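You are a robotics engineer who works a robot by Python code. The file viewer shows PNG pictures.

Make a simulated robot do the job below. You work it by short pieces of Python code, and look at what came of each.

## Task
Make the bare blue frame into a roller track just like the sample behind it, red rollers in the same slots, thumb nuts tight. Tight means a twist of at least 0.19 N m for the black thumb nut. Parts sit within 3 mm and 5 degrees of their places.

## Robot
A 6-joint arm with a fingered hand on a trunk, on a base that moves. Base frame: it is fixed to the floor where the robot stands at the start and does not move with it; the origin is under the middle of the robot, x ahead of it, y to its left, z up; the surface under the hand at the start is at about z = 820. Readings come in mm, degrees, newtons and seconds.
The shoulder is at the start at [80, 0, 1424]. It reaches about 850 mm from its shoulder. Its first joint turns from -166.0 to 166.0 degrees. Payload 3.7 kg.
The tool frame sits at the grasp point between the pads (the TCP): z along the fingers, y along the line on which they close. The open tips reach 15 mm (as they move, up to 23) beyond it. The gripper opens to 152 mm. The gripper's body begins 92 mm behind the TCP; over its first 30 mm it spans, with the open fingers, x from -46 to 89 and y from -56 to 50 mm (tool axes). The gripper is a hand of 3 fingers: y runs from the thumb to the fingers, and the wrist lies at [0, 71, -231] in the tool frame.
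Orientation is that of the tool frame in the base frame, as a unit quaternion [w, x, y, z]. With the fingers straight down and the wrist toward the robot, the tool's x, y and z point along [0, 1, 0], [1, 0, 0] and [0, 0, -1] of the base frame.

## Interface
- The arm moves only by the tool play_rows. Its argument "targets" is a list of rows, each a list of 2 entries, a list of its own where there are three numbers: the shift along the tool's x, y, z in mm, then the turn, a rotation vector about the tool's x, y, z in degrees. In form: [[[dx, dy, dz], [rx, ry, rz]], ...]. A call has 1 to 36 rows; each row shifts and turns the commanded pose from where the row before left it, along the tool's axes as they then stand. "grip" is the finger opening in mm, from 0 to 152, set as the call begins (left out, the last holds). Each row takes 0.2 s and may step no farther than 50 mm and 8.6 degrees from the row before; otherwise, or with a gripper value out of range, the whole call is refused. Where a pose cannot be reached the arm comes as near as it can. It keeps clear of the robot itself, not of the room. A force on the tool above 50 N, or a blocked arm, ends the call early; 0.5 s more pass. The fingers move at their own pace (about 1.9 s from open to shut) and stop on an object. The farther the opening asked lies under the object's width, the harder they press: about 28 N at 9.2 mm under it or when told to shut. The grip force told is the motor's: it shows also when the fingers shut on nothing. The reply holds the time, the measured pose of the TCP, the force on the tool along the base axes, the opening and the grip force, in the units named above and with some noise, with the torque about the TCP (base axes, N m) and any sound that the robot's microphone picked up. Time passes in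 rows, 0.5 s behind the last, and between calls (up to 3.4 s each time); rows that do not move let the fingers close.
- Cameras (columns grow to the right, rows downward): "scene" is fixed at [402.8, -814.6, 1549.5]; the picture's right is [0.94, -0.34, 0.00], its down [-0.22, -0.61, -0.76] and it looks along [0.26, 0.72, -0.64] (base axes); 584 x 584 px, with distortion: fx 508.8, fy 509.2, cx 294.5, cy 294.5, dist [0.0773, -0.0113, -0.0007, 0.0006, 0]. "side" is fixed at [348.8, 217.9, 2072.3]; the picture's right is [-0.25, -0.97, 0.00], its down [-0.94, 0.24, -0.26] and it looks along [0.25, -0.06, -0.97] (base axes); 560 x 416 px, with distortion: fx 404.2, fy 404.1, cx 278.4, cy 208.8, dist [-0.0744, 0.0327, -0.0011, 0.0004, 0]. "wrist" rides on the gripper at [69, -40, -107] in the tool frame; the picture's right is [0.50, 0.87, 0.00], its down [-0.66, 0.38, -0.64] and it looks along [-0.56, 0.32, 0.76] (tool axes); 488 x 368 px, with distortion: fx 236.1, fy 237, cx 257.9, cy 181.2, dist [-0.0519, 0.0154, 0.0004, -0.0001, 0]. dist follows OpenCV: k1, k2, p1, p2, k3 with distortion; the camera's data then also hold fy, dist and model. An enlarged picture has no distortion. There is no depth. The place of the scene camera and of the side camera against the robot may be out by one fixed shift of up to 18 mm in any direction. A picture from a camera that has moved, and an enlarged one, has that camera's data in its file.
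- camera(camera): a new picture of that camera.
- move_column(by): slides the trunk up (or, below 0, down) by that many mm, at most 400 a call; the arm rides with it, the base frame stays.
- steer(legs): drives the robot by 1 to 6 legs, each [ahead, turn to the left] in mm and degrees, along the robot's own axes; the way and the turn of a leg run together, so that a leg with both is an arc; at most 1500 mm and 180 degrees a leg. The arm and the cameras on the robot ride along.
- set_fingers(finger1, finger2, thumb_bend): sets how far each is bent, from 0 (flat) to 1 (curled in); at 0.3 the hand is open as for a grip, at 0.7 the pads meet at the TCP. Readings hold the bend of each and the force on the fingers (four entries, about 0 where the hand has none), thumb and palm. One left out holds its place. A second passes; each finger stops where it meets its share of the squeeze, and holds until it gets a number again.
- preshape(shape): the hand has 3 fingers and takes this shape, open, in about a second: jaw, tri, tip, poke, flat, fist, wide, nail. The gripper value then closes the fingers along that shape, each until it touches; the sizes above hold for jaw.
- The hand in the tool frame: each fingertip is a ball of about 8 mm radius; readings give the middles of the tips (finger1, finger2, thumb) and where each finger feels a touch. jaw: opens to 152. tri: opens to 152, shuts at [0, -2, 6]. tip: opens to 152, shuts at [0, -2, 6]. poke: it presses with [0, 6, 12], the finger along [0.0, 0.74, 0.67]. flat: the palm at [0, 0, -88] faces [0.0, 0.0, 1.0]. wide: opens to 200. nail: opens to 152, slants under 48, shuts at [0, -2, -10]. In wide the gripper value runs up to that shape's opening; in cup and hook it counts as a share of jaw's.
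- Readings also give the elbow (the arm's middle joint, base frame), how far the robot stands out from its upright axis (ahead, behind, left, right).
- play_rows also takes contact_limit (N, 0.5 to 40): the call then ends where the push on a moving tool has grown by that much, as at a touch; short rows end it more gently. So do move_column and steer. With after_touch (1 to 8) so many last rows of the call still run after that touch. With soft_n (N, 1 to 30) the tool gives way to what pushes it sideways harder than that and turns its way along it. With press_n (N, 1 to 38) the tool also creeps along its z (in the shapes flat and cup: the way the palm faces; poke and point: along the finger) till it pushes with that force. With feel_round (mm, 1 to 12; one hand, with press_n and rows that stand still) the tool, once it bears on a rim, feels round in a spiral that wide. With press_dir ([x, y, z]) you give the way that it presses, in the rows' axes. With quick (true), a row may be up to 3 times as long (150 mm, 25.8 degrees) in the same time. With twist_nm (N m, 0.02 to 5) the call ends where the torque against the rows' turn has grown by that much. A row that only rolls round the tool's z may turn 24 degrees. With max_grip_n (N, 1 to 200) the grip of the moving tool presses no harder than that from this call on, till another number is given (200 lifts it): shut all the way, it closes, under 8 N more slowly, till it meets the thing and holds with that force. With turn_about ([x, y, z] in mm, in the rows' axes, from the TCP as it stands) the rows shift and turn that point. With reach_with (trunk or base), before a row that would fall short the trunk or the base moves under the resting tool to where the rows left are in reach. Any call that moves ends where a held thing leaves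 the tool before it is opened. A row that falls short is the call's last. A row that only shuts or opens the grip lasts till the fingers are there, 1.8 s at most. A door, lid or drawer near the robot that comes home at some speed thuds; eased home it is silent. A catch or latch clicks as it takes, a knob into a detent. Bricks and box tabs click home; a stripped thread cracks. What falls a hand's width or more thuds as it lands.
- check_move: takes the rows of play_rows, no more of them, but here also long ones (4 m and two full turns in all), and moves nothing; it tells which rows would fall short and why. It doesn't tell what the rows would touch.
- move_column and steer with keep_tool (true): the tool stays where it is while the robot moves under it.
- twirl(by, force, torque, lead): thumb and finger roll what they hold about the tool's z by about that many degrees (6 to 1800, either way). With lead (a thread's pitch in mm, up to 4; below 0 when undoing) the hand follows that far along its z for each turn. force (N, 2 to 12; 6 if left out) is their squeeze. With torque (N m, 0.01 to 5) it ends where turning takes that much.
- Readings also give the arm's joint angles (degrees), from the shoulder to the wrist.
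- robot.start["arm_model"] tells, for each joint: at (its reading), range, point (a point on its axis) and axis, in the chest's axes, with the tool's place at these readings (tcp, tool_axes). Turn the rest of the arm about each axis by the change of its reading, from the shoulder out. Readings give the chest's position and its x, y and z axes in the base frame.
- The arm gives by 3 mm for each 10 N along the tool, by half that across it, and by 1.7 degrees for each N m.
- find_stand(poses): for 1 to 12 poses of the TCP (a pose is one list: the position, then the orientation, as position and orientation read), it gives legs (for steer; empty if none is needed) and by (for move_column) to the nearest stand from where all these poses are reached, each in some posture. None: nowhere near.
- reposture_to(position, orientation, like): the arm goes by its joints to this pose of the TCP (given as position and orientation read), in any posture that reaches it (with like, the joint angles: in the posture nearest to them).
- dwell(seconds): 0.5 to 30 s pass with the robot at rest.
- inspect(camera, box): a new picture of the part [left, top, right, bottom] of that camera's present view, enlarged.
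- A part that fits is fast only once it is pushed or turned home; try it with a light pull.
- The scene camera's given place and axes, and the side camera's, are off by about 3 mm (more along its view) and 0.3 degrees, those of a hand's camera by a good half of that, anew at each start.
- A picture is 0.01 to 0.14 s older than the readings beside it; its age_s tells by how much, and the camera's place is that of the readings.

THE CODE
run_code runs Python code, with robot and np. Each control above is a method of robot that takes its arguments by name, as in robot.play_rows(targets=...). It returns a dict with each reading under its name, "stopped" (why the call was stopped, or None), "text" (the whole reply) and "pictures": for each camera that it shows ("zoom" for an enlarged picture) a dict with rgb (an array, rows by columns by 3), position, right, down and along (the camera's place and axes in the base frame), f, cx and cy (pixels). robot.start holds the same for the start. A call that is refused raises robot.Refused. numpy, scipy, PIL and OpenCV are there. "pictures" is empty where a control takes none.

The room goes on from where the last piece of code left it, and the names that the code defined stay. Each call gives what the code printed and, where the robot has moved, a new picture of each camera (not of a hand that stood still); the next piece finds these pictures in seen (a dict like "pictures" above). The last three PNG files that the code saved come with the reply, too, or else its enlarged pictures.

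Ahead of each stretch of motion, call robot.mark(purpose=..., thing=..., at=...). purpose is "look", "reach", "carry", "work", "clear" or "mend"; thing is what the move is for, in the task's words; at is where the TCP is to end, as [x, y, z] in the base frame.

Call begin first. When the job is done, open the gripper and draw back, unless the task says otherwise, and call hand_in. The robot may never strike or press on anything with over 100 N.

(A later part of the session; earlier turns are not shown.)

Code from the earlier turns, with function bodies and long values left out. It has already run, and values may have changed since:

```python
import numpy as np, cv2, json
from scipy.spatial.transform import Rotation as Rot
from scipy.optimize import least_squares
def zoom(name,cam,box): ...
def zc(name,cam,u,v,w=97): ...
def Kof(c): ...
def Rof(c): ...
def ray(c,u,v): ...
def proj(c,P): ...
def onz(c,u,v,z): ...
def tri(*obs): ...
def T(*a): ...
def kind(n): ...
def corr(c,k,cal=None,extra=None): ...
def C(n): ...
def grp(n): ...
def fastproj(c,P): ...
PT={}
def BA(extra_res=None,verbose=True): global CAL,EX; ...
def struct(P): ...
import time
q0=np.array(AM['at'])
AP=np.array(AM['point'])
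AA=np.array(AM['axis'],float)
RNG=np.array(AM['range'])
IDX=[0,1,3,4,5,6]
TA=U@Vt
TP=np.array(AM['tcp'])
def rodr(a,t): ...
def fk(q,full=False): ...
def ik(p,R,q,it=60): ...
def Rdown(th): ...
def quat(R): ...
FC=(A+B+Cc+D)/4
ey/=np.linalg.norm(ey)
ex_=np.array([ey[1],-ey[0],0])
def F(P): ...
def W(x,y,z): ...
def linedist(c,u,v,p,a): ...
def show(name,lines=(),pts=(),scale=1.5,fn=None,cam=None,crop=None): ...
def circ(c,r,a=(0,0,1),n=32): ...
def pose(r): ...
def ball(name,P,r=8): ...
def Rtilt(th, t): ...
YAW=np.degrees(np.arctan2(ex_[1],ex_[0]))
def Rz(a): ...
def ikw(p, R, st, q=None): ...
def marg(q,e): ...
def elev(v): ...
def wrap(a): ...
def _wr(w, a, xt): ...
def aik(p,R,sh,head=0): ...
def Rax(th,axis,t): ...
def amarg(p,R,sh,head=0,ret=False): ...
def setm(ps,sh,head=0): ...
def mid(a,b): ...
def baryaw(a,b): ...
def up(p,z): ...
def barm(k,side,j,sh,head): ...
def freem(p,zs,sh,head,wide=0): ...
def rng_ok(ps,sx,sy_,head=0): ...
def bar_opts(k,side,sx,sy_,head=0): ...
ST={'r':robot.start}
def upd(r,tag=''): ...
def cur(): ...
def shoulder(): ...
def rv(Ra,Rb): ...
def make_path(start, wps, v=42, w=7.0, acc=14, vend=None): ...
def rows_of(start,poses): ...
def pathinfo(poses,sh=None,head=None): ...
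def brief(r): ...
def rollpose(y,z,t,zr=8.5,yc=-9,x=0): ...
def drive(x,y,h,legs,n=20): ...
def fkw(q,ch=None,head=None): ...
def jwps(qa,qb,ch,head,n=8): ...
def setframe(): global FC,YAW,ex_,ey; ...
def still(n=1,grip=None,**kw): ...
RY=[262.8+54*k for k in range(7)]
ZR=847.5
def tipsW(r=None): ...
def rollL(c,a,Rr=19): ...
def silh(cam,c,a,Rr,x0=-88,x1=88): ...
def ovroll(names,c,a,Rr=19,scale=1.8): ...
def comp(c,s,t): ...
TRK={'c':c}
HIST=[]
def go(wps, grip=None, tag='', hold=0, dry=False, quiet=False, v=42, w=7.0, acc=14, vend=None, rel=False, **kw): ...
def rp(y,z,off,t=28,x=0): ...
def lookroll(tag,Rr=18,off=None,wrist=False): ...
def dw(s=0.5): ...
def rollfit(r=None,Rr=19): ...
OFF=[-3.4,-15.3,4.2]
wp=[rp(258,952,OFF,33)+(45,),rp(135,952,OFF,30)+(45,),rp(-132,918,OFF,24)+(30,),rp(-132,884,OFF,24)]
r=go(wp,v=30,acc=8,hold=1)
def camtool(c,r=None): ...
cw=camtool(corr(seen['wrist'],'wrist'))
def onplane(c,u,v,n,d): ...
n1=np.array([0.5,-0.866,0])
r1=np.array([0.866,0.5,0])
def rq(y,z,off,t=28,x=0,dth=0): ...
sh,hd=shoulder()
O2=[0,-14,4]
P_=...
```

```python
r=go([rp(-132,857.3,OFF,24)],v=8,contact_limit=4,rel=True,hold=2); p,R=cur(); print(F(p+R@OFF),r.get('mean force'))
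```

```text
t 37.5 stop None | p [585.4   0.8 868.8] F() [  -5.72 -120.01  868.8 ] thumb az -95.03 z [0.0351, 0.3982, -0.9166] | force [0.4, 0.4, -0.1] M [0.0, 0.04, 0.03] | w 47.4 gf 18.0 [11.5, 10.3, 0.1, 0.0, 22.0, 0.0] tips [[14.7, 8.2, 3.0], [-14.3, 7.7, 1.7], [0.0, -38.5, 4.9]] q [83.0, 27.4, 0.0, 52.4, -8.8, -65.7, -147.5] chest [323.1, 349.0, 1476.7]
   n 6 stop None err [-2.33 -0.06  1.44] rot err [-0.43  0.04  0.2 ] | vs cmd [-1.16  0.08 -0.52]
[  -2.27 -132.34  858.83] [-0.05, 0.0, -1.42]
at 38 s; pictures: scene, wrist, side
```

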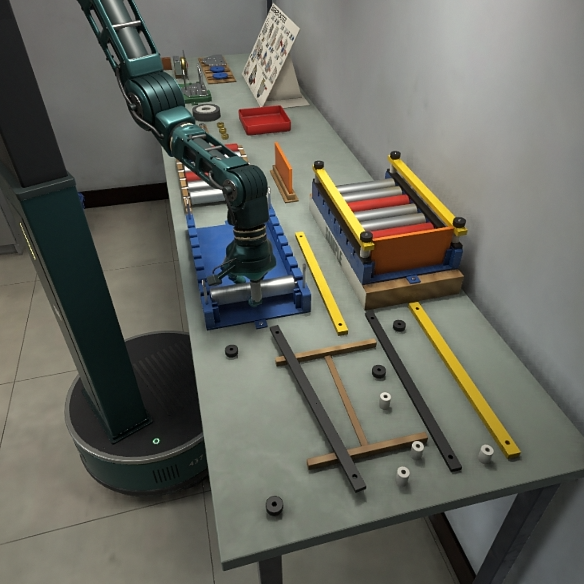

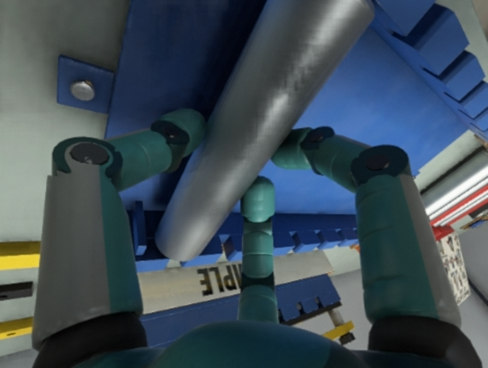

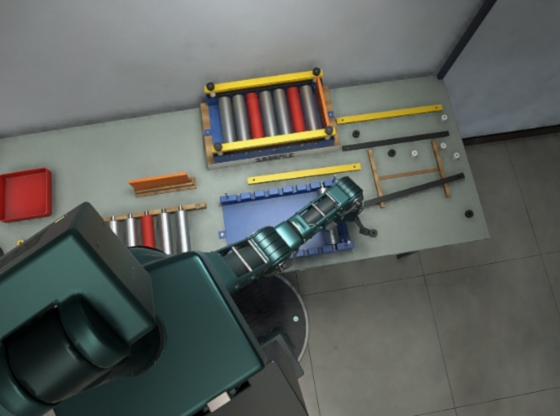

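```python
def hist_table(H=None):
    for ps,m,sh,hd,r in (H or HIST):
        qs=np.array([aik(p,R,sh,hd)[0] for p,R in ps]); qm=aik(m[0],m[1],sh,hd)[0]
        d=np.diff(qs,axis=0); last=[]
        for j in IDX:
            s=0
            for v in d[::-1,j]:
                if s*v<0 and abs(s)>0.03: break
                s+=v
            last.append(s)
        print('dq',(qm-qs[-1])[IDX],'last',np.array(last).round(1),'dp',m[0]-ps[-1][0],'read-ik',(np.array(r['joint angles'])-qm)[IDX],'chz',r['chest position'][2])
hist_table()
lookroll('h4',19)
```

```text
dq [ 0.22 -0.04 -0.04  0.21  0.1  -0.27] last [ -3.1  -0.3 -21.4   7.9  20.8   3.6] dp [-0.41  0.06 -0.1 ] read-ik [-0.34  0.06  0.01 -0.04 -0.12  0.34] chz 1475.1
dq [-0.47 -0.18 -0.41  0.11  0.41  0.48] last [ 0.  -0.2  1.7  0.  -1.5 -0.1] dp [-1.4  2.8 -2.4] read-ik [-0.09 -0.07  0.17 -0.06 -0.04  0.1 ] chz 1475.6
dq [-0.07 -0.1  -0.1   0.09  0.11 -0.06] last [-0.4 -0.4  5.2 -0.  -4.8 -0.3] dp [-1.04  0.91 -0.7 ] read-ik [-0.34 -0.   -0.23 -0.14  0.22  0.39] chz 1476.7
dq [-0.25  0.44 -1.21 -0.27  0.46  0.32] last [ 50.9  38.9 -62.   -0.3  36.7   0.7] dp [ 1.17  0.14 -1.96] read-ik [ 0.06 -0.22  0.39  0.02 -0.11 -0.1 ] chz 1476.7
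dq [-0.1  -0.22  0.3  -0.39  0.04 -0.06] last [ 0.2  1.2 -7.7 -0.1  6.7  0.8] dp [-1.16  0.08 -0.52] read-ik [-0.03 -0.11  0.32  0.07 -0.21  0.08] chz 1476.7
roller at [  -2.27 -132.34  858.83] ends [-103.27 -132.7   858.83] [  98.73 -131.98  858.84]
at 38 s; pictures: ov_sc_h4.png, ov_sd_h4.png
```

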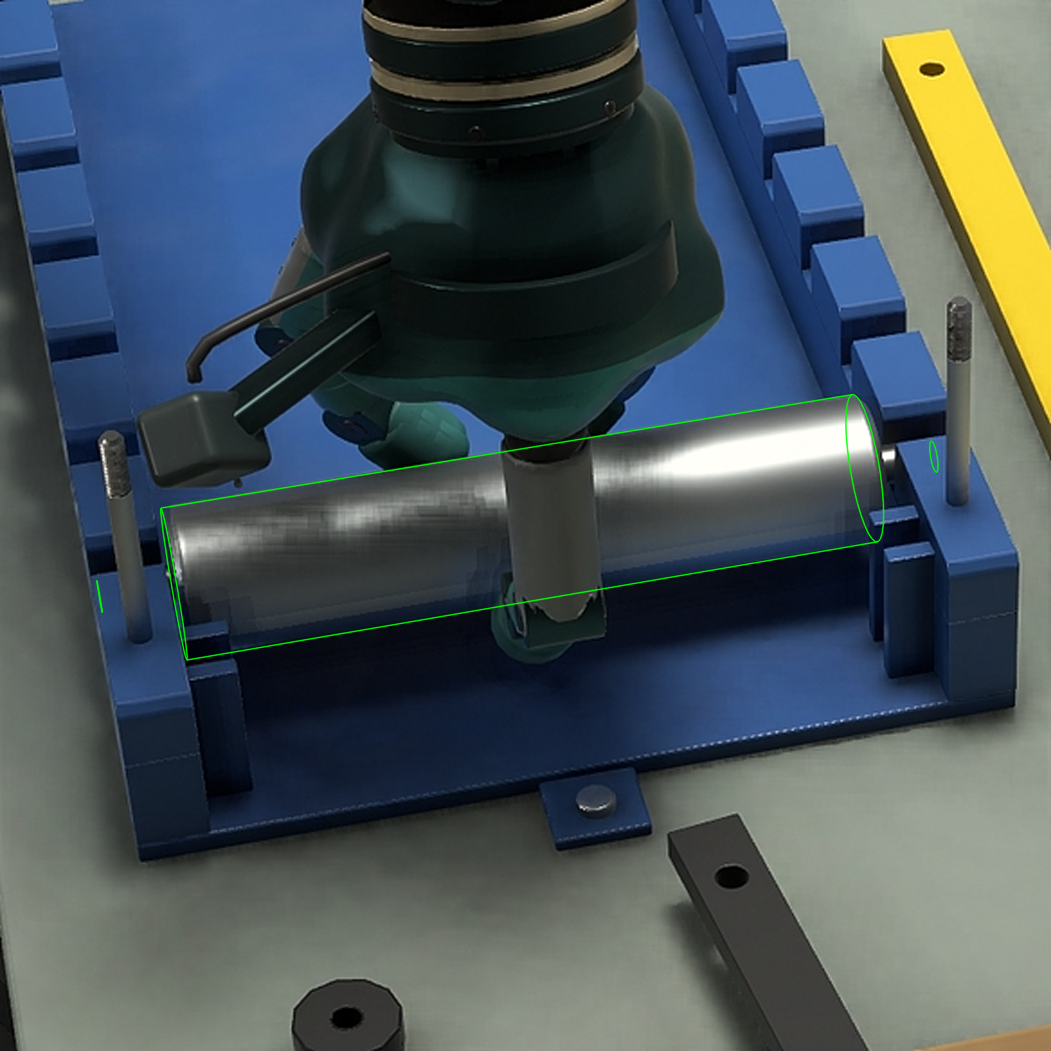

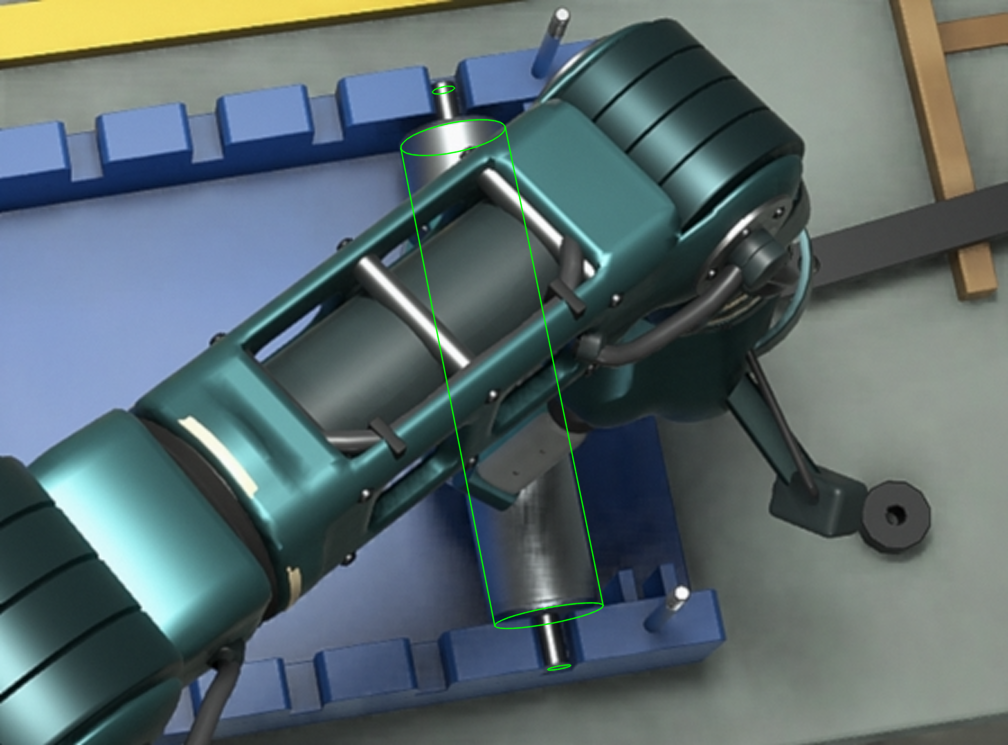

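```python
def finger_pts(r):
    k1=np.array([np.interp(r,[8,17,38,43,84],[50,55,66,68,72]),np.interp(r,[8,17,43,84],[-40,-42,-48,-50])])
    k2=np.array([np.interp(r,[8,17,38,43,84],[30,38,50,57,84]),np.interp(r,[8,17,43,84],[-10,-11,-13,-18])])
    P=[np.array([35,-88.]),k1,k2,np.array([r,6.])]; out=[]
    for (a,b),rad in zip(zip(P[:-1],P[1:]),(12,10.5,10)):
        for f in np.linspace(0,1,5)[1:]: out.append((*(a+(b-a)*f),rad))
    out[-1]=(r,6,8.5); out[-2]=(*out[-2][:2],9); return out
def hand_spheres(rf,rt=None):
    S=[]
    for ang,r in((30,rf),(150,rf),(270,rf if rt is None else rt)):
        for u,z,rad in finger_pts(r): S.append((u*np.cos(np.radians(ang)),u*np.sin(np.radians(ang)),z,rad))
    S+=[(0,0,-125,52),(76,-44,-116,20),(50,-28,-125,12),(0,35,-185,42),(0,71,-231,55)]
    return np.array(S)
BOX={'table':([-170,-640,700],[400,1800,821.5]),'wallN':([-110,-190,820],[-92,190,871.5]),'wallF':([92,-190,820],[110,190,871.5]),
 'sample':([210,-215,820],[450,225,940]),'sampleTop':([215,-200,820],[445,200,985]),'plate':([181,276,820],[189,453,917]),'rack':([-110,240,820],[110,610,867]),'wall':([455,-900,0],[600,2000,2500])}
for k,(x,y) in dict(A=(-101,-165),B=(101,-165),C=(101,165),D=(-101,165)).items(): BOX['stud'+k]=([x-3,y-3,820],[x+3,y+3,932])
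def Fm(P): P=np.atleast_2d(P); return np.c_[(P-FC)@ex_,(P-FC)@ey,P[:,2]]
def clear(ps,rf=43,rt=None,held=None,skip=(),top=4):
    S=hand_spheres(rf,rt); out={}
    if held is not None: S=np.r_[S,held]
    for i,(p,R) in enumerate(ps):
        P=Fm(p+S[:,:3]@R.T)
        for k,(lo,hi) in BOX.items():
            if k in skip: continue
            d=np.linalg.norm(np.maximum(0,np.maximum(lo-P,P-hi)),axis=1)-S[:,3]; j=int(d.argmin())
            if k not in out or d[j]<out[k][0]: out[k]=(round(float(d[j]),1),i,j)
    return sorted(out.items(),key=lambda a:a[1][0])[:top]
print(F(PT['SmA']),F(PT['SmB']))
OP=[0,-11,4]
g7=rq(RY[6],ZR,OP,27); c=TRK['c']; sh,hd=shoulder(); ch=np.array(ST['r']['chest position'])
w1=(c[0]-c[1][:,2]*30+[0,0,25],c[1]); w9=(g7[0]-g7[1][:,2]*55,g7[1])
qa=aik(*w1,sh,hd)[0]; qb=aik(*w9,sh,hd)[0]; print(qa,qb)
def jpath(qa,qb,bump,n=10):
    return [fkw(qa+(qb-qa)*f+np.array(bump)*np.sin(np.pi*f),ch,hd)+(30,) for f in np.linspace(0,1,n+1)[1:-1]]
for bump in([0,-25,0,52,0,-32,0],[0,-28,0,55,0,-30,0],[0,-24,0,55,0,-34,0]):
    wp=[w1+(25,)]+jpath(qa,qb,bump)+[w9+(25,),(g7[0]-g7[1][:,2]*22,g7[1])]
    ps=make_path(c,wp,w=8); print(pathinfo(ps),clear(ps[2:-3]))
print([F(p).round().tolist() for p,R in ps])
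```

```text
[ 228.94 -165.18  982.03] [ 430.94 -165.33  981.63]
[  83.92   27.57    0.     63.72   -7.71  -77.09 -150.1 ] [-38.35  32.55   0.    50.76   6.52 -71.98 149.91]
n=30 margin 8.5 at row 14 q=[  24.    5.    0.  109.   -1. -107.   -2.] maxstep 13 [('sampleTop', (-2.0, 6, 23)), ('rack', (10.4, 24, 35)), ('plate', (11.8, 18, 35)), ('sample', (28.6, 12, 35))]
n=30 margin 10.5 at row 14 q=[  24.    2.    0.  112.   -1. -105.   -2.] maxstep 13 [('sampleTop', (2.7, 6, 23)), ('rack', (9.5, 24, 35)), ('plate', (14.0, 18, 35)), ('sample', (33.1, 5, 23))]
n=30 margin 6.5 at row 14 q=[  24.    6.    0.  112.   -1. -109.   -2.] maxstep 13 [('sampleTop', (10.1, 5, 23)), ('rack', (12.8, 24, 35)), ('plate', (20.3, 19, 35)), ('sample', (37.8, 8, 35))]
[[-5.0, -123.0, 881.0], [-4.0, -128.0, 907.0], [19.0, -112.0, 928.0], [50.0, -86.0, 935.0], [81.0, -59.0, 943.0], [108.0, -30.0, 953.0], [133.0, 1.0, 964.0], [156.0, 33.0, 976.0], [175.0, 66.0, 988.0], [191.0, 98.0, 1000.0], [202.0, 128.0, 1011.0], [210.0, 156.0, 1019.0], [216.0, 182.0, 1026.0], [220.0, 206.0, 1029.0], [222.0, 230.0, 1030.0], [223.0, 254.0, 1027.0], [223.0, 278.0, 1022.0], [220.0, 305.0, 1014.0], [214.0, 333.0, 1004.0], [205.0, 364.0, 992.0], [190.0, 398.0, 978.0], [173.0, 432.0, 964.0], [150.0, 464.0, 952.0], [126.0, 495.0, 940.0], [99.0, 524.0, 929.0], [68.0, 550.0, 921.0], [36.0, 575.0, 914.0], [7.0, 598.0, 906.0], [-0.0, 594.0, 885.0], [-0.0, 589.0, 876.0]]
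at 38 s; pictures: none, as the robot has not moved
```

```python
from scipy.interpolate import BSpline
def fk_batch(Q):
    n=len(Q); R=np.tile(np.eye(3),(n,1,1)); t=np.zeros((n,3)); el=None
    for i in IDX:
        if i==3: el=R@AP[3]+t
        Ri=Rot.from_rotvec(np.radians(Q[:,i]-q0[i])[:,None]*AA[i]).as_matrix()
        t=t+np.einsum('nij,nj->ni',R,AP[i]-Ri@AP[i]); R=R@Ri
    return R@TP+t,R@TA,el
def transit(a,b,rf=43,held=None,clr=25,nc=4,N=28,skip=(),jm=5,bump=None,wtilt=0,chz=None):
    sh,hd=shoulder(); ch=np.array(ST['r']['chest position']); Rb=Rz(hd)
    if chz: sh=up(sh,chz); ch=up(ch,chz)
    qa=aik(a[0],a[1],sh,hd)[0]; qb=aik(b[0],b[1],sh,hd)[0]
    n=nc+2; k=3; kn=np.r_[[0]*k,np.linspace(0,1,n-k+1),[1]*k]; s=np.linspace(0,1,N)
    Bm=BSpline.design_matrix(s,kn,k).toarray(); gv=np.array([kn[i+1:i+k+1].mean() for i in range(n)])
    C0=qa+gv[:,None]*(qb-qa)
    if bump is not None: C0=C0+np.sin(np.pi*gv)[:,None]*np.array(bump)
    S=hand_spheres(rf); S=S if held is None else np.r_[S,held]
    bx=[(np.array(l),np.array(h)) for kk,(l,h) in BOX.items() if kk not in skip]; LO=np.array([l for l,h in bx]); HI=np.array([h for l,h in bx])
    def poses(x):
        Cc=C0.copy(); Cc[1:-1][:,IDX]+=0; D=np.zeros((nc,7)); D[:,IDX]=x.reshape(nc,6); Cc[1:-1]+=D
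        Q=Bm@Cc; p,R,el=fk_batch(Q); return Q,p@Rb.T+ch,Rb@R,el
    def dist(p,R):
        P=p[:,None]+np.einsum('nij,sj->nsi',R,S[:,:3]); P=Fm(P.reshape(-1,3)).reshape(len(p),-1,1,3)
        o=np.maximum(LO-P,P-HI); d=np.linalg.norm(np.maximum(o,0),axis=3)+np.minimum(o.max(axis=3),0)
        return (d-S[None,:,3,None]).min(axis=1)
    Q,p,R,el=poses(np.zeros(nc*6)); d0=dist(p[[0,-1]],R[[0,-1]])
    need=np.minimum(clr,np.minimum(d0[0][None]+s[:,None]*150,d0[1][None]+(1-s[:,None])*150))
    def res(x):
        Q,p,R,el=poses(x); dp=np.diff(p,axis=0); dr=Rot.from_matrix(np.einsum('nij,nkj->nik',R[1:],R[:-1])).as_rotvec()*300
        m=np.minimum(Q-RNG[:,0],RNG[:,1]-Q)[:,IDX]
        dx=np.maximum(el[:,0]+60,0); dy=np.maximum(np.abs(el[:,1])-122,0)
        return np.r_[dp.ravel(),dr.ravel(),1.0*np.diff(Q,axis=0)[:,IDX].ravel(),30*np.maximum(0,jm-m).ravel(),10*np.maximum(0,28-Q[:,3]),10*np.maximum(0,Q[:,5]+20),
            6*np.maximum(0,need-dist(p,R)).ravel(),5*np.maximum(0,85-np.hypot(dx,dy)),wtilt*R[:,:2,2].ravel()]
    o=least_squares(res,np.zeros(nc*6),max_nfev=60)
    Q,p,R,el=poses(o.x); dp0=a[0]-p[0]; dp1=b[0]-p[-1]
    return [(p[i]+dp0*(1-s[i])+dp1*s[i],R[i],30) for i in range(2,N-2,2)]
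t0=time.time(); mid_=transit(w1,w9,bump=[0,-24,0,55,0,-34,0],clr=35); print(time.time()-t0)
wp=[w1+(25,)]+mid_+[w9+(25,),(g7[0]-g7[1][:,2]*22,g7[1])]
ps=make_path(c,wp,w=8); print(pathinfo(ps),clear(ps[2:-3])); print([F(p).round().tolist() for p,R in ps]); print([round(np.degrees(np.arccos(-R[2,2]))) for p,R in ps])
print(robot.check_move(targets=rows_of(c,ps))['text'])
```

```text
1.8220546245574951
n=27 margin 4.9 at row 13 q=[  18.  -16.    0.  123.   -2. -110.    8.] maxstep 19 [('rack', (22.0, 21, 35)), ('studC', (33.4, 10, 23)), ('studD', (60.0, 9, 27)), ('studA', (60.3, 1, 37))]
[[-5.0, -123.0, 881.0], [-4.0, -128.0, 907.0], [1.0, -107.0, 924.0], [7.0, -77.0, 927.0], [12.0, -44.0, 930.0], [16.0, -10.0, 933.0], [20.0, 24.0, 937.0], [24.0, 56.0, 942.0], [29.0, 88.0, 948.0], [36.0, 118.0, 953.0], [43.0, 148.0, 957.0], [50.0, 178.0, 959.0], [56.0, 208.0, 959.0], [58.0, 239.0, 956.0], [57.0, 271.0, 951.0], [53.0, 304.0, 946.0], [47.0, 338.0, 942.0], [41.0, 373.0, 940.0], [35.0, 408.0, 941.0], [30.0, 445.0, 943.0], [25.0, 481.0, 945.0], [21.0, 517.0, 945.0], [16.0, 548.0, 938.0], [8.0, 574.0, 923.0], [2.0, 597.0, 908.0], [-0.0, 594.0, 885.0], [-0.0, 589.0, 876.0]]
[24, 24, 25, 25, 27, 28, 29, 30, 32, 33, 35, 36, 37, 37, 37, 36, 35, 34, 33, 32, 31, 30, 29, 28, 27, 27, 27]
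every row is in reach
fingertips at the last pose, as now bent (base frame): [[669.0, 697.0, 875.0], [641.0, 700.0, 876.0], [658.0, 739.0, 851.0]]
at 38 s; pictures: scene, wrist, side
```

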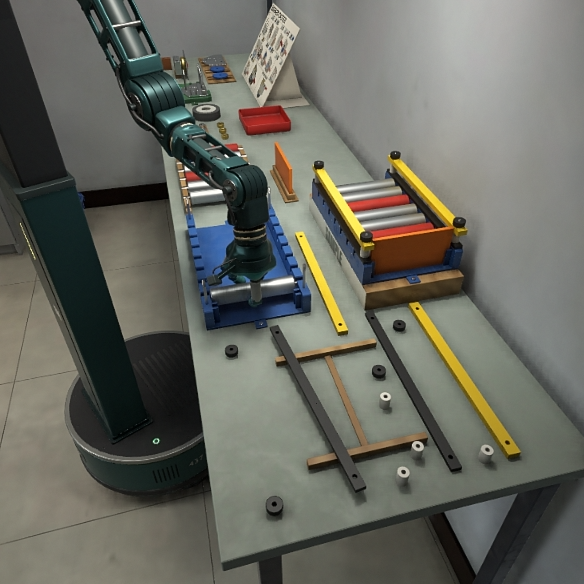

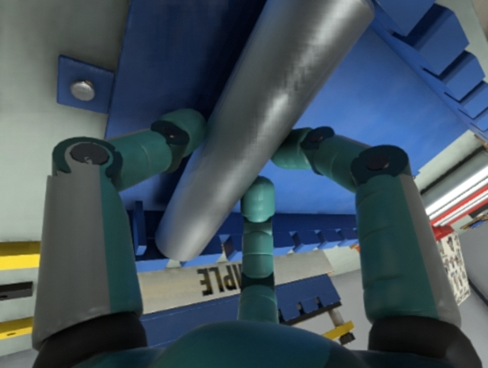

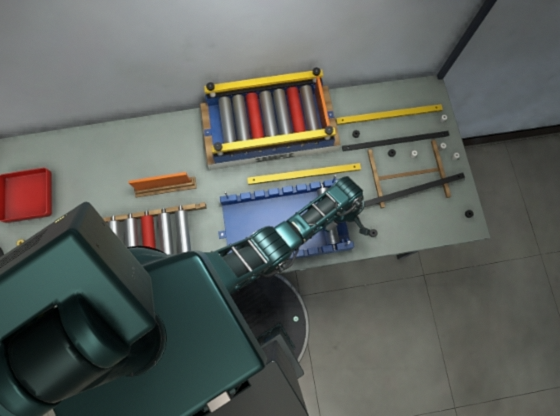

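```python
OP=[0,-10,5]; g7=rq(RY[6],ZR,OP,29); w9=(g7[0]-g7[1][:,2]*55,g7[1])
w0=(c[0]+c[1]@[0,-1.5,-16],c[1])
mid_=transit(w1,w9,bump=[0,-24,0,55,0,-34,0],clr=35)
robot.mark(purpose='clear',thing='first steel roller',at=w1[0].round().tolist())
r=still(1,grip=68)
robot.mark(purpose='reach',thing='red roller',at=g7[0].round().tolist())
r=go([w0+(8,),w1+(25,)]+mid_+[w9+(25,),(g7[0]-g7[1][:,2]*22,g7[1])],w=8,hold=1)
zoom('w6_a','wrist',[100,0,420,241]); zc('sd_k','side',320,215,110)
ovroll(['w6_a'],W(0,RY[6],ZR),ex_,19); ovroll(['sd_k'],W(0,-132,857.3),ex_,19)
```

```text
t 39.0 stop None | p [585.4   0.6 868.7] F() [  -5.7 -120.2  868.7] thumb az -95.03 z [0.0351, 0.3982, -0.9166] | force [0.8, 0.4, 1.0] M [-0.02, -0.04, 0.04] | w 70.3 gf 0.0 [0.0, 0.0, 0.0, 0.1, 0.0, 0.0] tips [[37.4, 20.8, 5.7], [-36.0, 20.9, 5.8], [-0.1, -45.2, 6.3]] q [82.9, 27.4, 0.0, 52.3, -8.9, -65.7, -147.4] chest [323.0, 349.0, 1476.7]
t 45.0 stop None | p [654.5 709.  872.9] F() [ -1.58 591.55 872.9 ] thumb az 84.84 z [-0.0472, -0.4842, -0.8737] | force [-0.2, -0.3, -0.1] M [-0.03, 0.0, -0.01] | w 67.9 gf 0.0 [0.0, 0.1, 0.0, 0.0, 0.0, 0.1] tips [[37.4, 20.8, 5.7], [-36.0, 20.9, 5.8], [-1.0, -41.6, 6.9]] q [-38.2, 34.8, 0.0, 39.2, 6.1, -64.5, 149.0] chest [322.8, 349.4, 1476.7]
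   n 28 stop None err [-1.54  0.54 -3.06] rot err [-0.09  0.18 -0.02] | vs cmd [-1.54  0.54 -3.06]
at 45 s; pictures: scene, wrist, side, ov_w6_a.png, ov_sd_k.png
```

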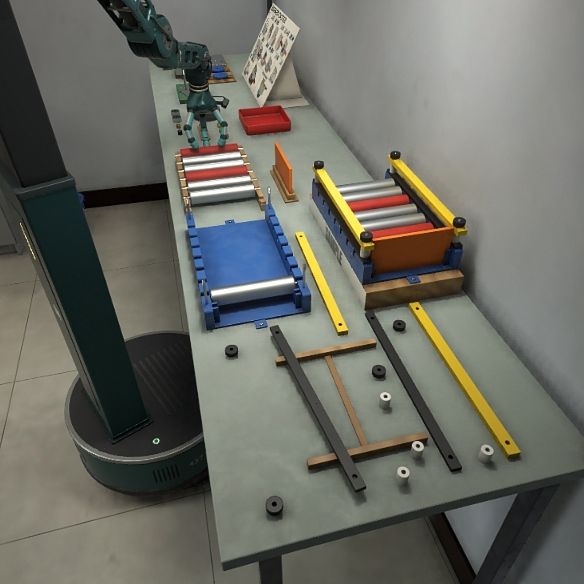

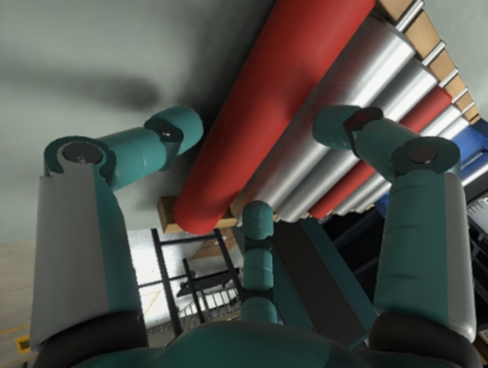

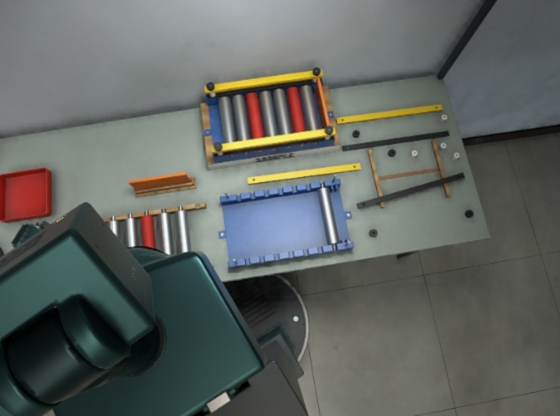

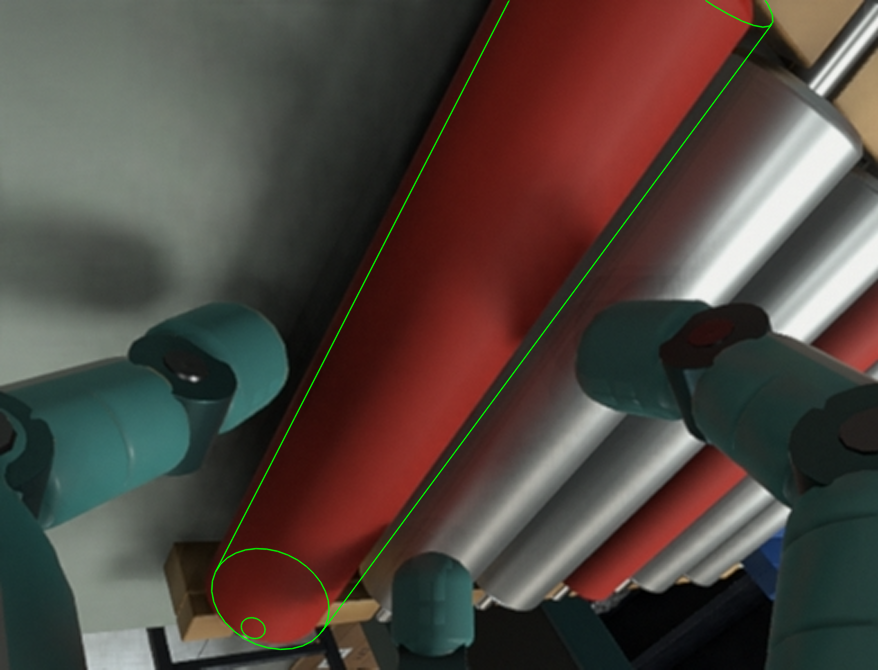

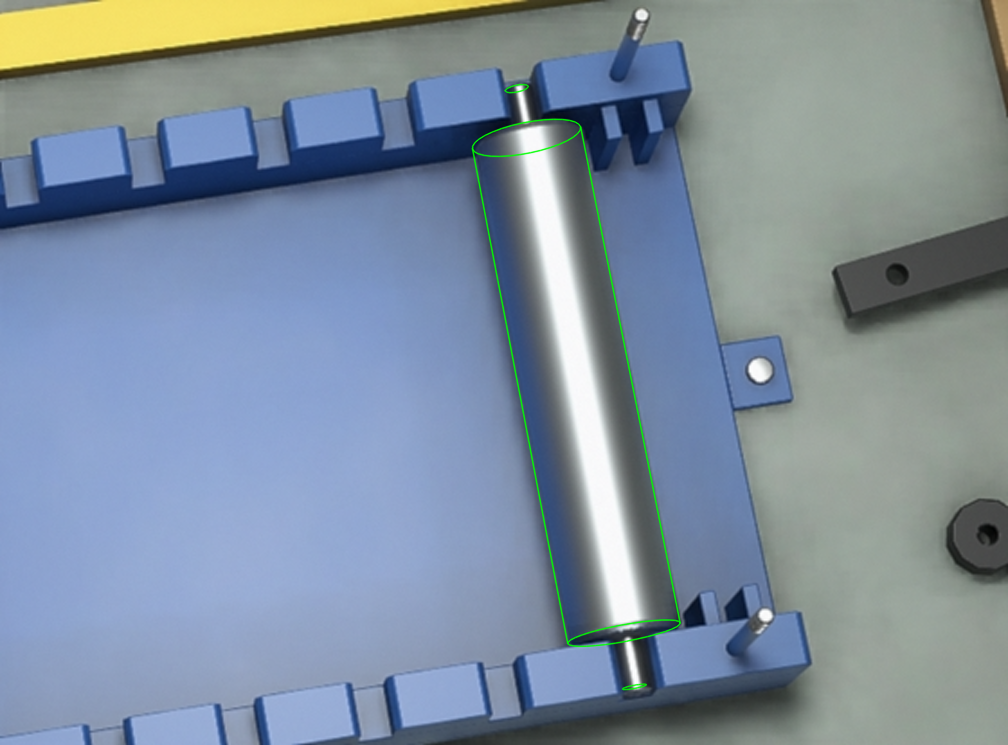

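```python
def pick_roller(y,x=0,name='roller',slot=0):
    g=rq(y,ZR,OP,29,x)
    r=go([g],v=10,contact_limit=5); p,R=cur(); it=R.T@(W(x,y,ZR)-p); print('   roller in tool',it)
    if it[2]>8 or not(-13.5<it[1]<-7): print('CHECK'); return None
    r=still(4,grip=0,max_grip_n=18); print('   ',r.get('touch'))
    return it
def lift_roller(name,slot):
    robot.mark(purpose='carry',thing=name,at=rq(slot,858,[0,-15,4],35)[0].round().tolist())
    c=TRK['c']; r=go([(c[0]-ey*1.5+[0,0,6],c[1],3),(c[0]-ey*1.5+[0,0,24],c[1])],v=12,hold=1); print('   ',r.get('touch'),rollfit())
it=pick_roller(588)
```

```text
t 46.2 stop None | p [652.6 699.1 854.6] F() [ -2.57 581.51 854.6 ] thumb az 84.84 z [-0.0472, -0.4842, -0.8737] | force [-0.9, -0.5, -0.2] M [0.01, 0.01, -0.01] | w 67.5 gf 0.2 [0.1, 0.0, 0.0, 0.1, 0.3, 0.1] tips [[37.4, 20.8, 5.7], [-36.0, 20.9, 5.8], [-1.0, -41.6, 6.9]] q [-37.6, 35.0, 0.0, 34.4, 6.4, -60.1, 147.8] chest [322.8, 349.2, 1476.7]
   n 3 stop None err [-2.57  0.07 -2.12] rot err [-0.09  0.18 -0.02] | vs cmd [-2.57  0.07 -2.12]
   roller in tool [ 2.59 -9.12  3.04]
t 48.1 stop None | p [654.9 698.5 854.6] F() [ -0.22 581.13 854.6 ] thumb az 84.81 z [-0.0452, -0.4809, -0.8756] | force [2.4, -1.8, 2.3] M [-0.02, -0.06, -0.03] | w 47.8 gf 0.1 [3.7, 0.0, 0.1, 0.1, 0.8, 0.1] tips [[24.9, 13.4, 8.8], [-30.1, 16.4, 6.3], [0.3, -36.4, 5.8]] q [-37.6, 34.9, 0.0, 34.7, 6.2, -60.2, 147.9] chest [323.3, 347.6, 1475.8]
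    [[24.3, 7.7, 8.9], None, [0.0, -29.5, 6.0]]
at 48 s; pictures: scene, wrist, side
```

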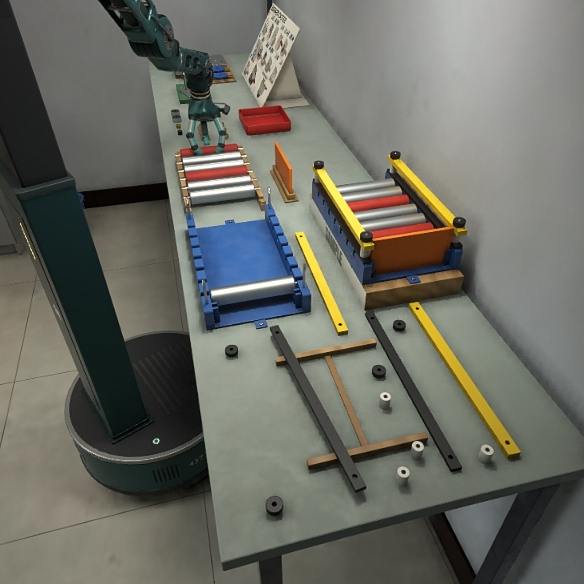

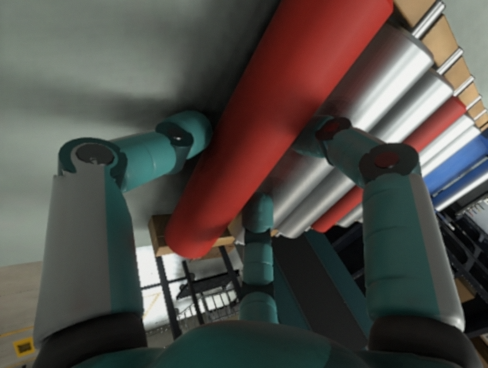

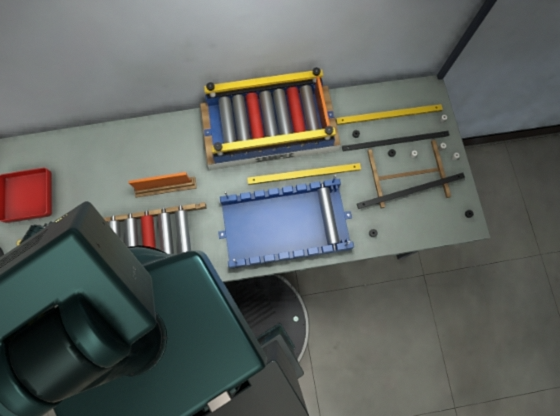

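```python
r=dw(0.8)
```

```text
t 48.9 stop None | p [655.3 698.7 857. ] F() [  0.16 581.36 857.  ] thumb az 84.78 z [-0.0433, -0.4827, -0.8747] | force [2.6, -2.2, 4.8] M [-0.06, -0.05, -0.02] | w 44.1 gf 0.0 [6.0, 0.1, 0.1, 0.0, 1.9, 0.1] tips [[21.6, 12.0, 9.5], [-30.1, 16.4, 6.3], [-0.5, -38.0, 6.0]] q [-37.6, 34.9, 0.0, 34.8, 6.2, -60.3, 147.9] chest [323.2, 347.4, 1475.9]
   touch [[20.4, 5.4, 10.3], None, [-0.6, -31.1, 7.1]] bend [0.6, 0.56, 0.55] mean [2.04, -2.04, 3.16]
at 49 s; pictures: scene, wrist, side
```

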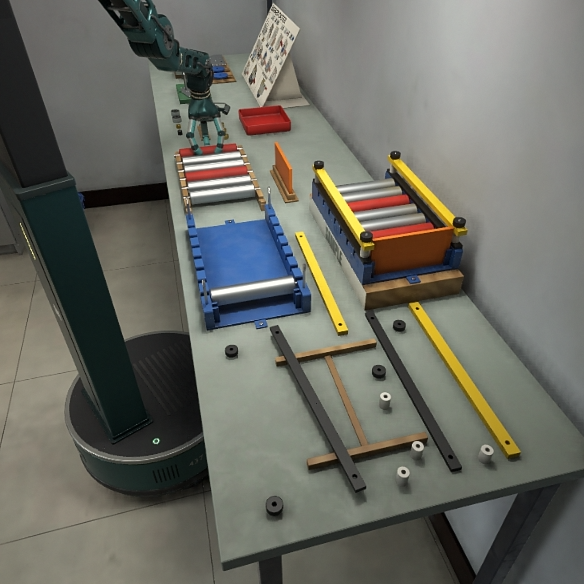

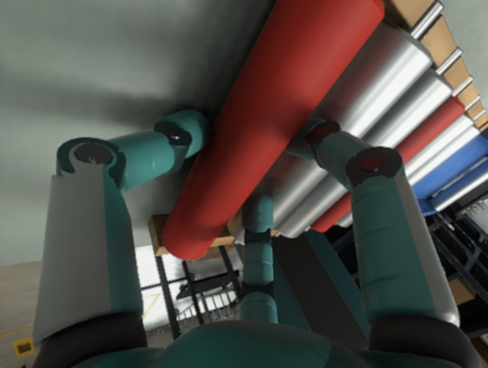

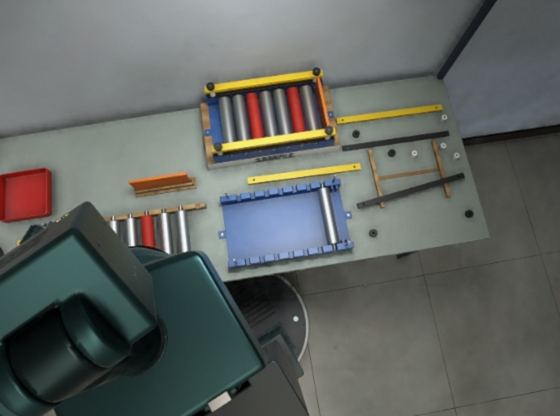

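```python
r=dw(1.0); zoom('w7_a','wrist',[170,90,370,241]); zc('sc_k','scene',208,145,97)
```

```text
t 49.9 stop None | p [656.3 696.6 856.4] F() [  1.35 579.36 856.4 ] thumb az 84.74 z [-0.0414, -0.4845, -0.8738] | force [4.6, -5.8, 5.1] M [0.03, -0.09, 0.02] | w 41.2 gf 18.1 [18.1, 7.4, 0.0, 0.0, 19.5, 0.0] tips [[17.1, 9.8, 9.9], [-18.6, 10.7, 2.0], [-0.5, -38.0, 6.0]] q [-37.5, 34.8, 0.0, 34.9, 6.0, -60.3, 147.8] chest [325.1, 347.3, 1475.9]
   touch [[17.1, 5.7, 9.8], [-19.2, 4.5, 3.1], [0.0, -33.6, 6.1]] bend [0.62, 0.64, 0.54] mean [3.96, -3.64, 4.84]
at 50 s; pictures: scene, wrist, side, 121_zoom.png, 122_zoom.png
```

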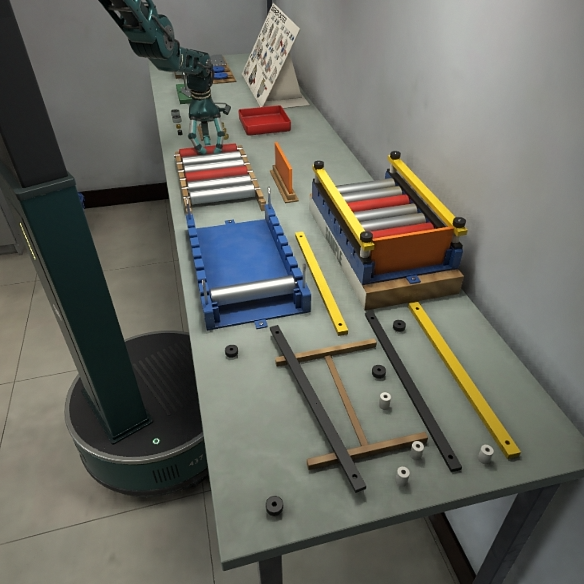

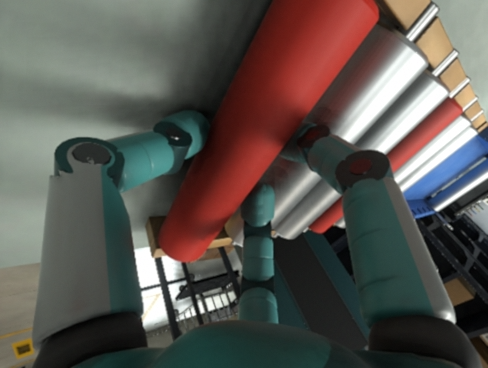

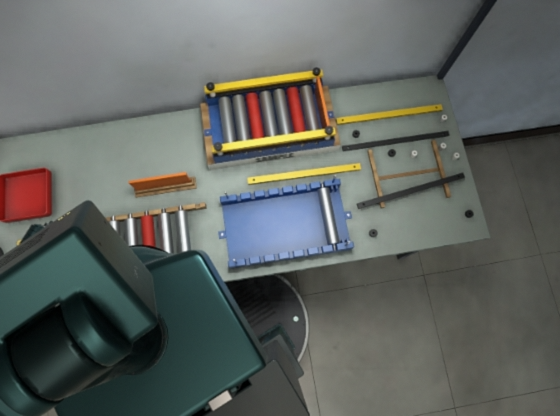

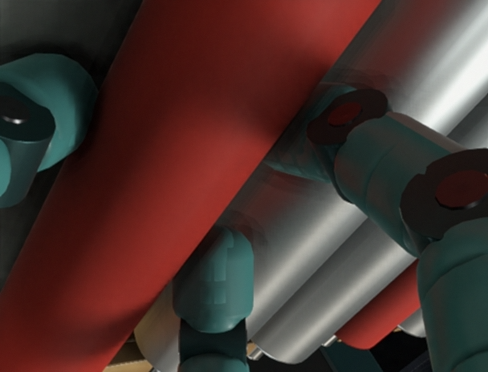

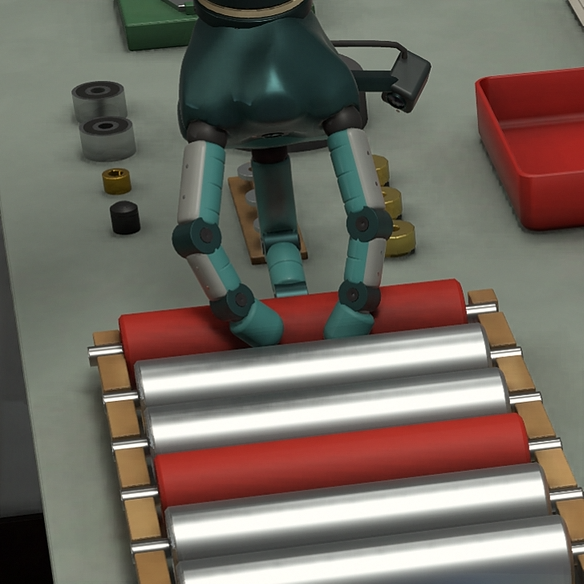

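```python
robot.mark(purpose='carry',thing='red roller',at=rq(-88,858,[0,-15,4],35)[0].round().tolist())
c=TRK['c']; r=go([(c[0]-ey*2.5+ex_*1+[0,0,7],c[1],3),(c[0]-ey*2.5+ex_*1+[0,0,25],c[1])],v=10,hold=2); print('   ',r.get('touch'),rollfit())
OFF=[-3,-14.5,5]; lookroll('h5',18.5,wrist=True)
```

```text
t 51.4 stop None | p [657.2 695.5 881.2] F() [  2.34 578.35 881.2 ] thumb az 84.86 z [-0.0411, -0.4884, -0.8717] | force [4.7, -2.4, -2.2] M [-0.14, -0.16, 0.0] | w 40.1 gf 17.8 [19.4, 2.1, 0.0, 0.0, 21.2, 0.0] tips [[13.3, 6.9, 8.4], [-11.0, 6.7, -0.3], [-0.3, -40.7, 7.1]] q [-37.4, 31.0, 0.0, 47.9, 5.4, -69.5, 148.6] chest [323.6, 349.0, 1475.1]
   n 5 stop None err [ 1.26 -0.95 -0.52] rot err [-0.36 -0.11  0.18] | vs cmd [ 1.26 -0.95 -0.52]
    [[12.8, 1.0, 8.2], [-11.2, 0.2, 6.5], [0.0, -35.8, 6.8]] [-16.95   5.57]
roller at [ -0.66 588.53 869.73] ends [100.34 588.84 869.97] [-101.66  588.21  869.48]
at 51 s; pictures: scene, wrist, side, ov_sc_h5.png, ov_sd_h5.png, ov_wh5_a.png
```

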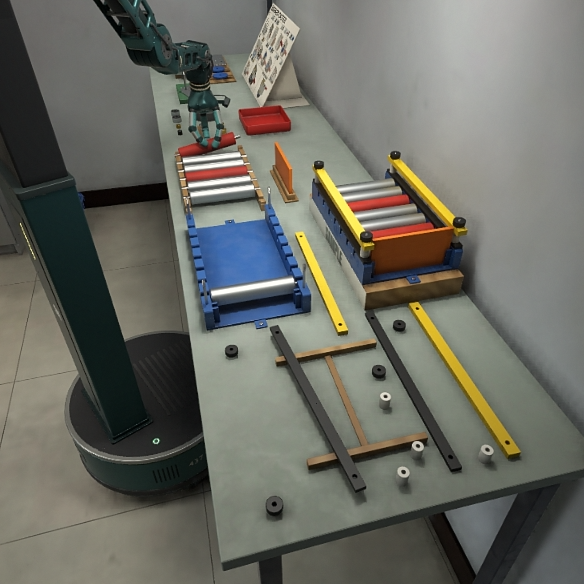

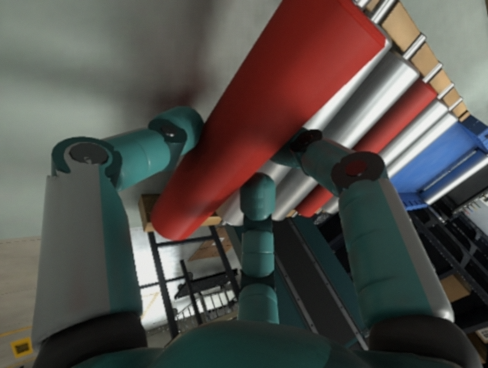

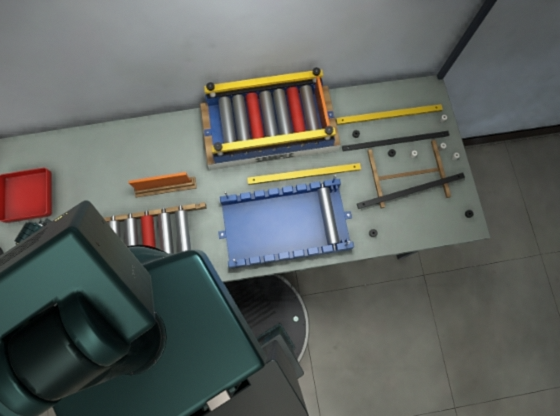

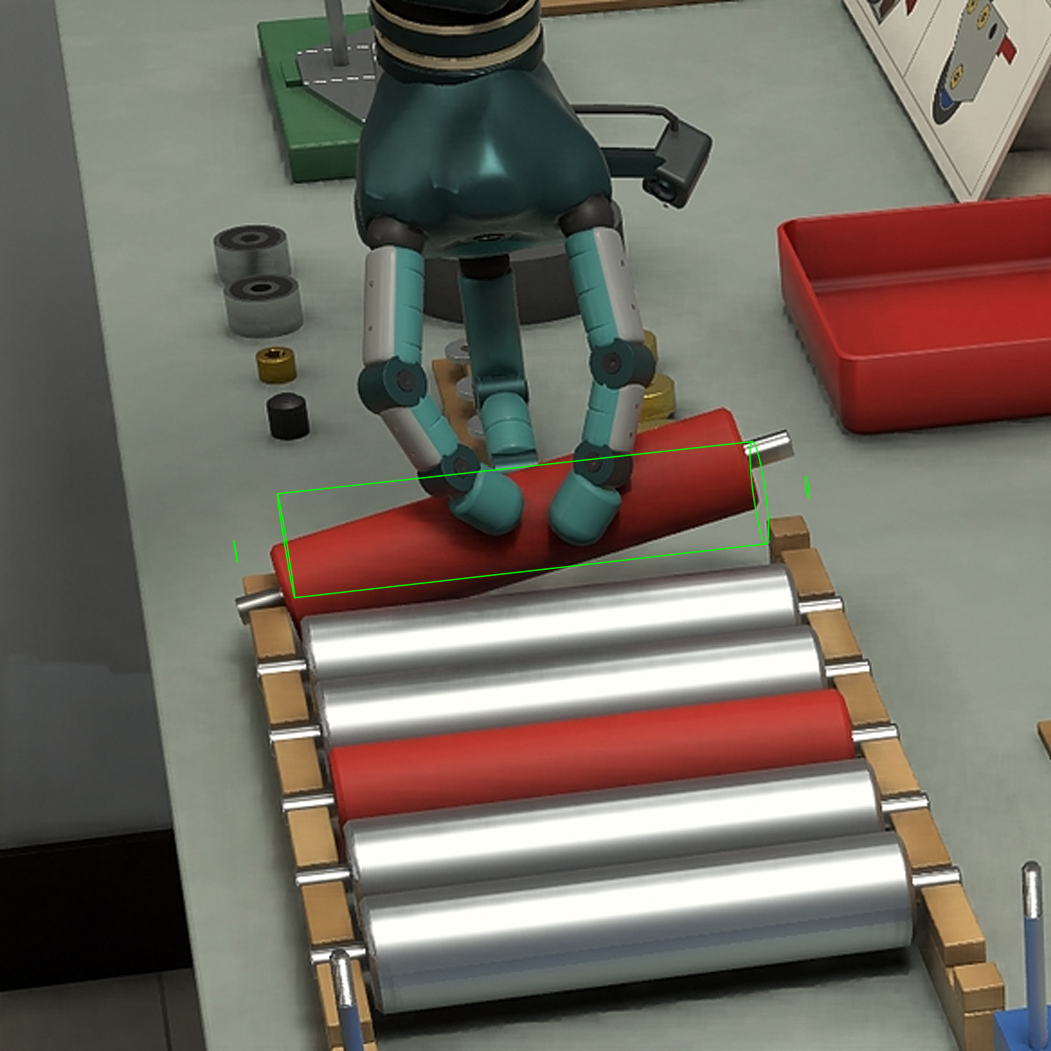

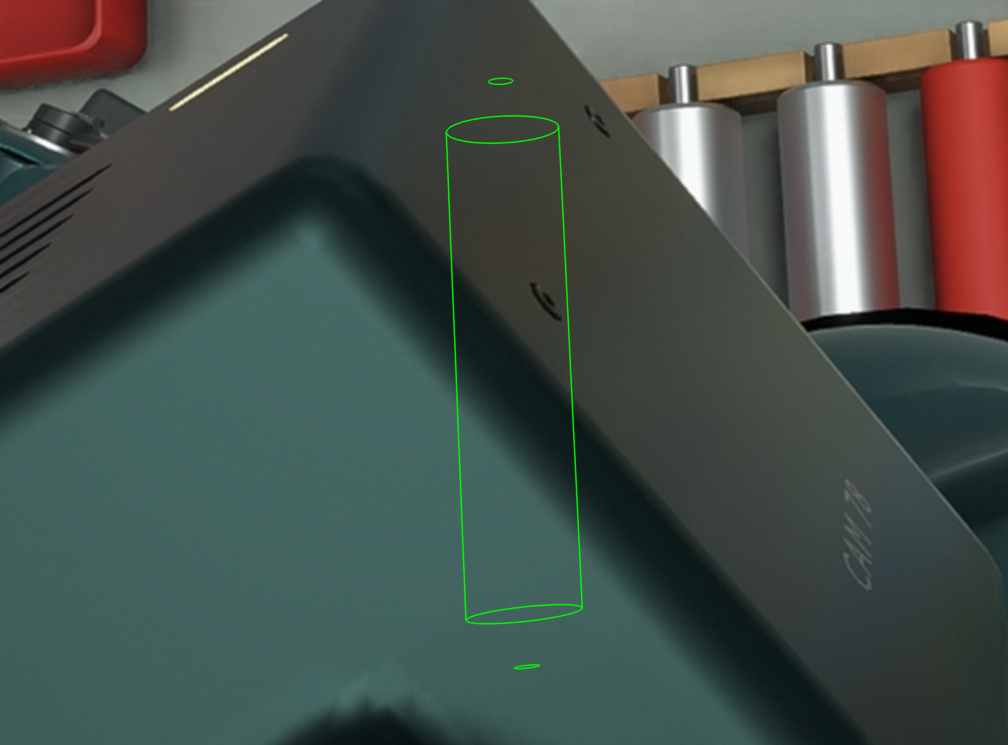

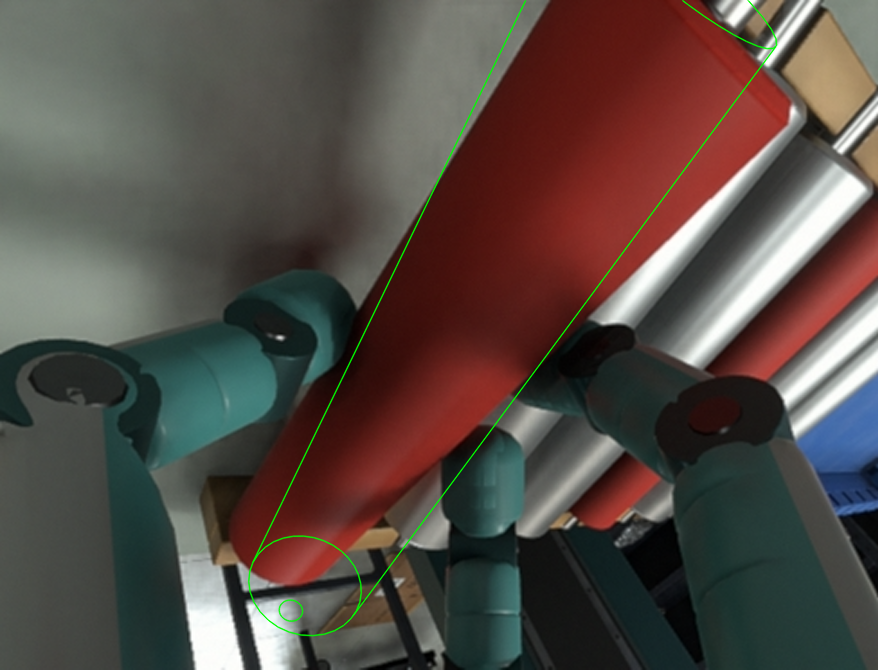

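```python
def fit_roller(sil=(),ends=(),c0=None,a0=None,Rr=19,fitR=False):
    # sil: (name,u,v) on the outline ; ends: (name,u,v,sign) axle tips, sign along a
    u1=np.cross(a0,[0,0,1.]); u1/=np.linalg.norm(u1); u2=np.cross(a0,u1)
    def un(x): a=a0+x[3]*u1/100+x[4]*u2/100; return c0+x[:3],a/np.linalg.norm(a),Rr+x[5]
    def res(x):
        c,a,Rq=un(x); r=[abs(linedist(C(n),u,v,c,a))-Rq for n,u,v in sil]
        for n,u,v,s in ends:
            o,d=ray(C(n),u,v); e=c+s*106.3*a-o; r+=list(e-(e@d)*d)
        return np.r_[np.array(r)/0.4,x[:5]/30,x[5]/(1 if fitR else .01)]
    s=least_squares(res,np.zeros(6)); c,a,Rq=un(s.x); print('fit res',np.round(s.fun[:-6]*.4,1),'R',round(Rq,2)); print('centre',F(c),'ends',F(c+101*a),F(c-101*a)); return c,a
k=1/1.8; p,R=cur()
cR,aR=fit_roller([('wh5_a',u*k,v*k) for u,v in[(552,0),(445,172),(355,315),(235,505),(740,170),(600,297),(440,465)]],[('sc_h5',240*k,607*k,-1),('sc_h5',790*k,441*k,1)],p+R@OFF,R[:,0],19,True)
```

```text
fit res [-0.1 -0.2 -0.1  0.4  0.  -1.1  1.   0.4  0.   0.2 -0.4  0.  -0.2] R 18.62
centre [ -3.55 591.59 866.66] ends [ 95.64 592.36 885.65] [-102.75  590.82  847.67]
at 51 s; pictures: none, as the robot has not moved
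```

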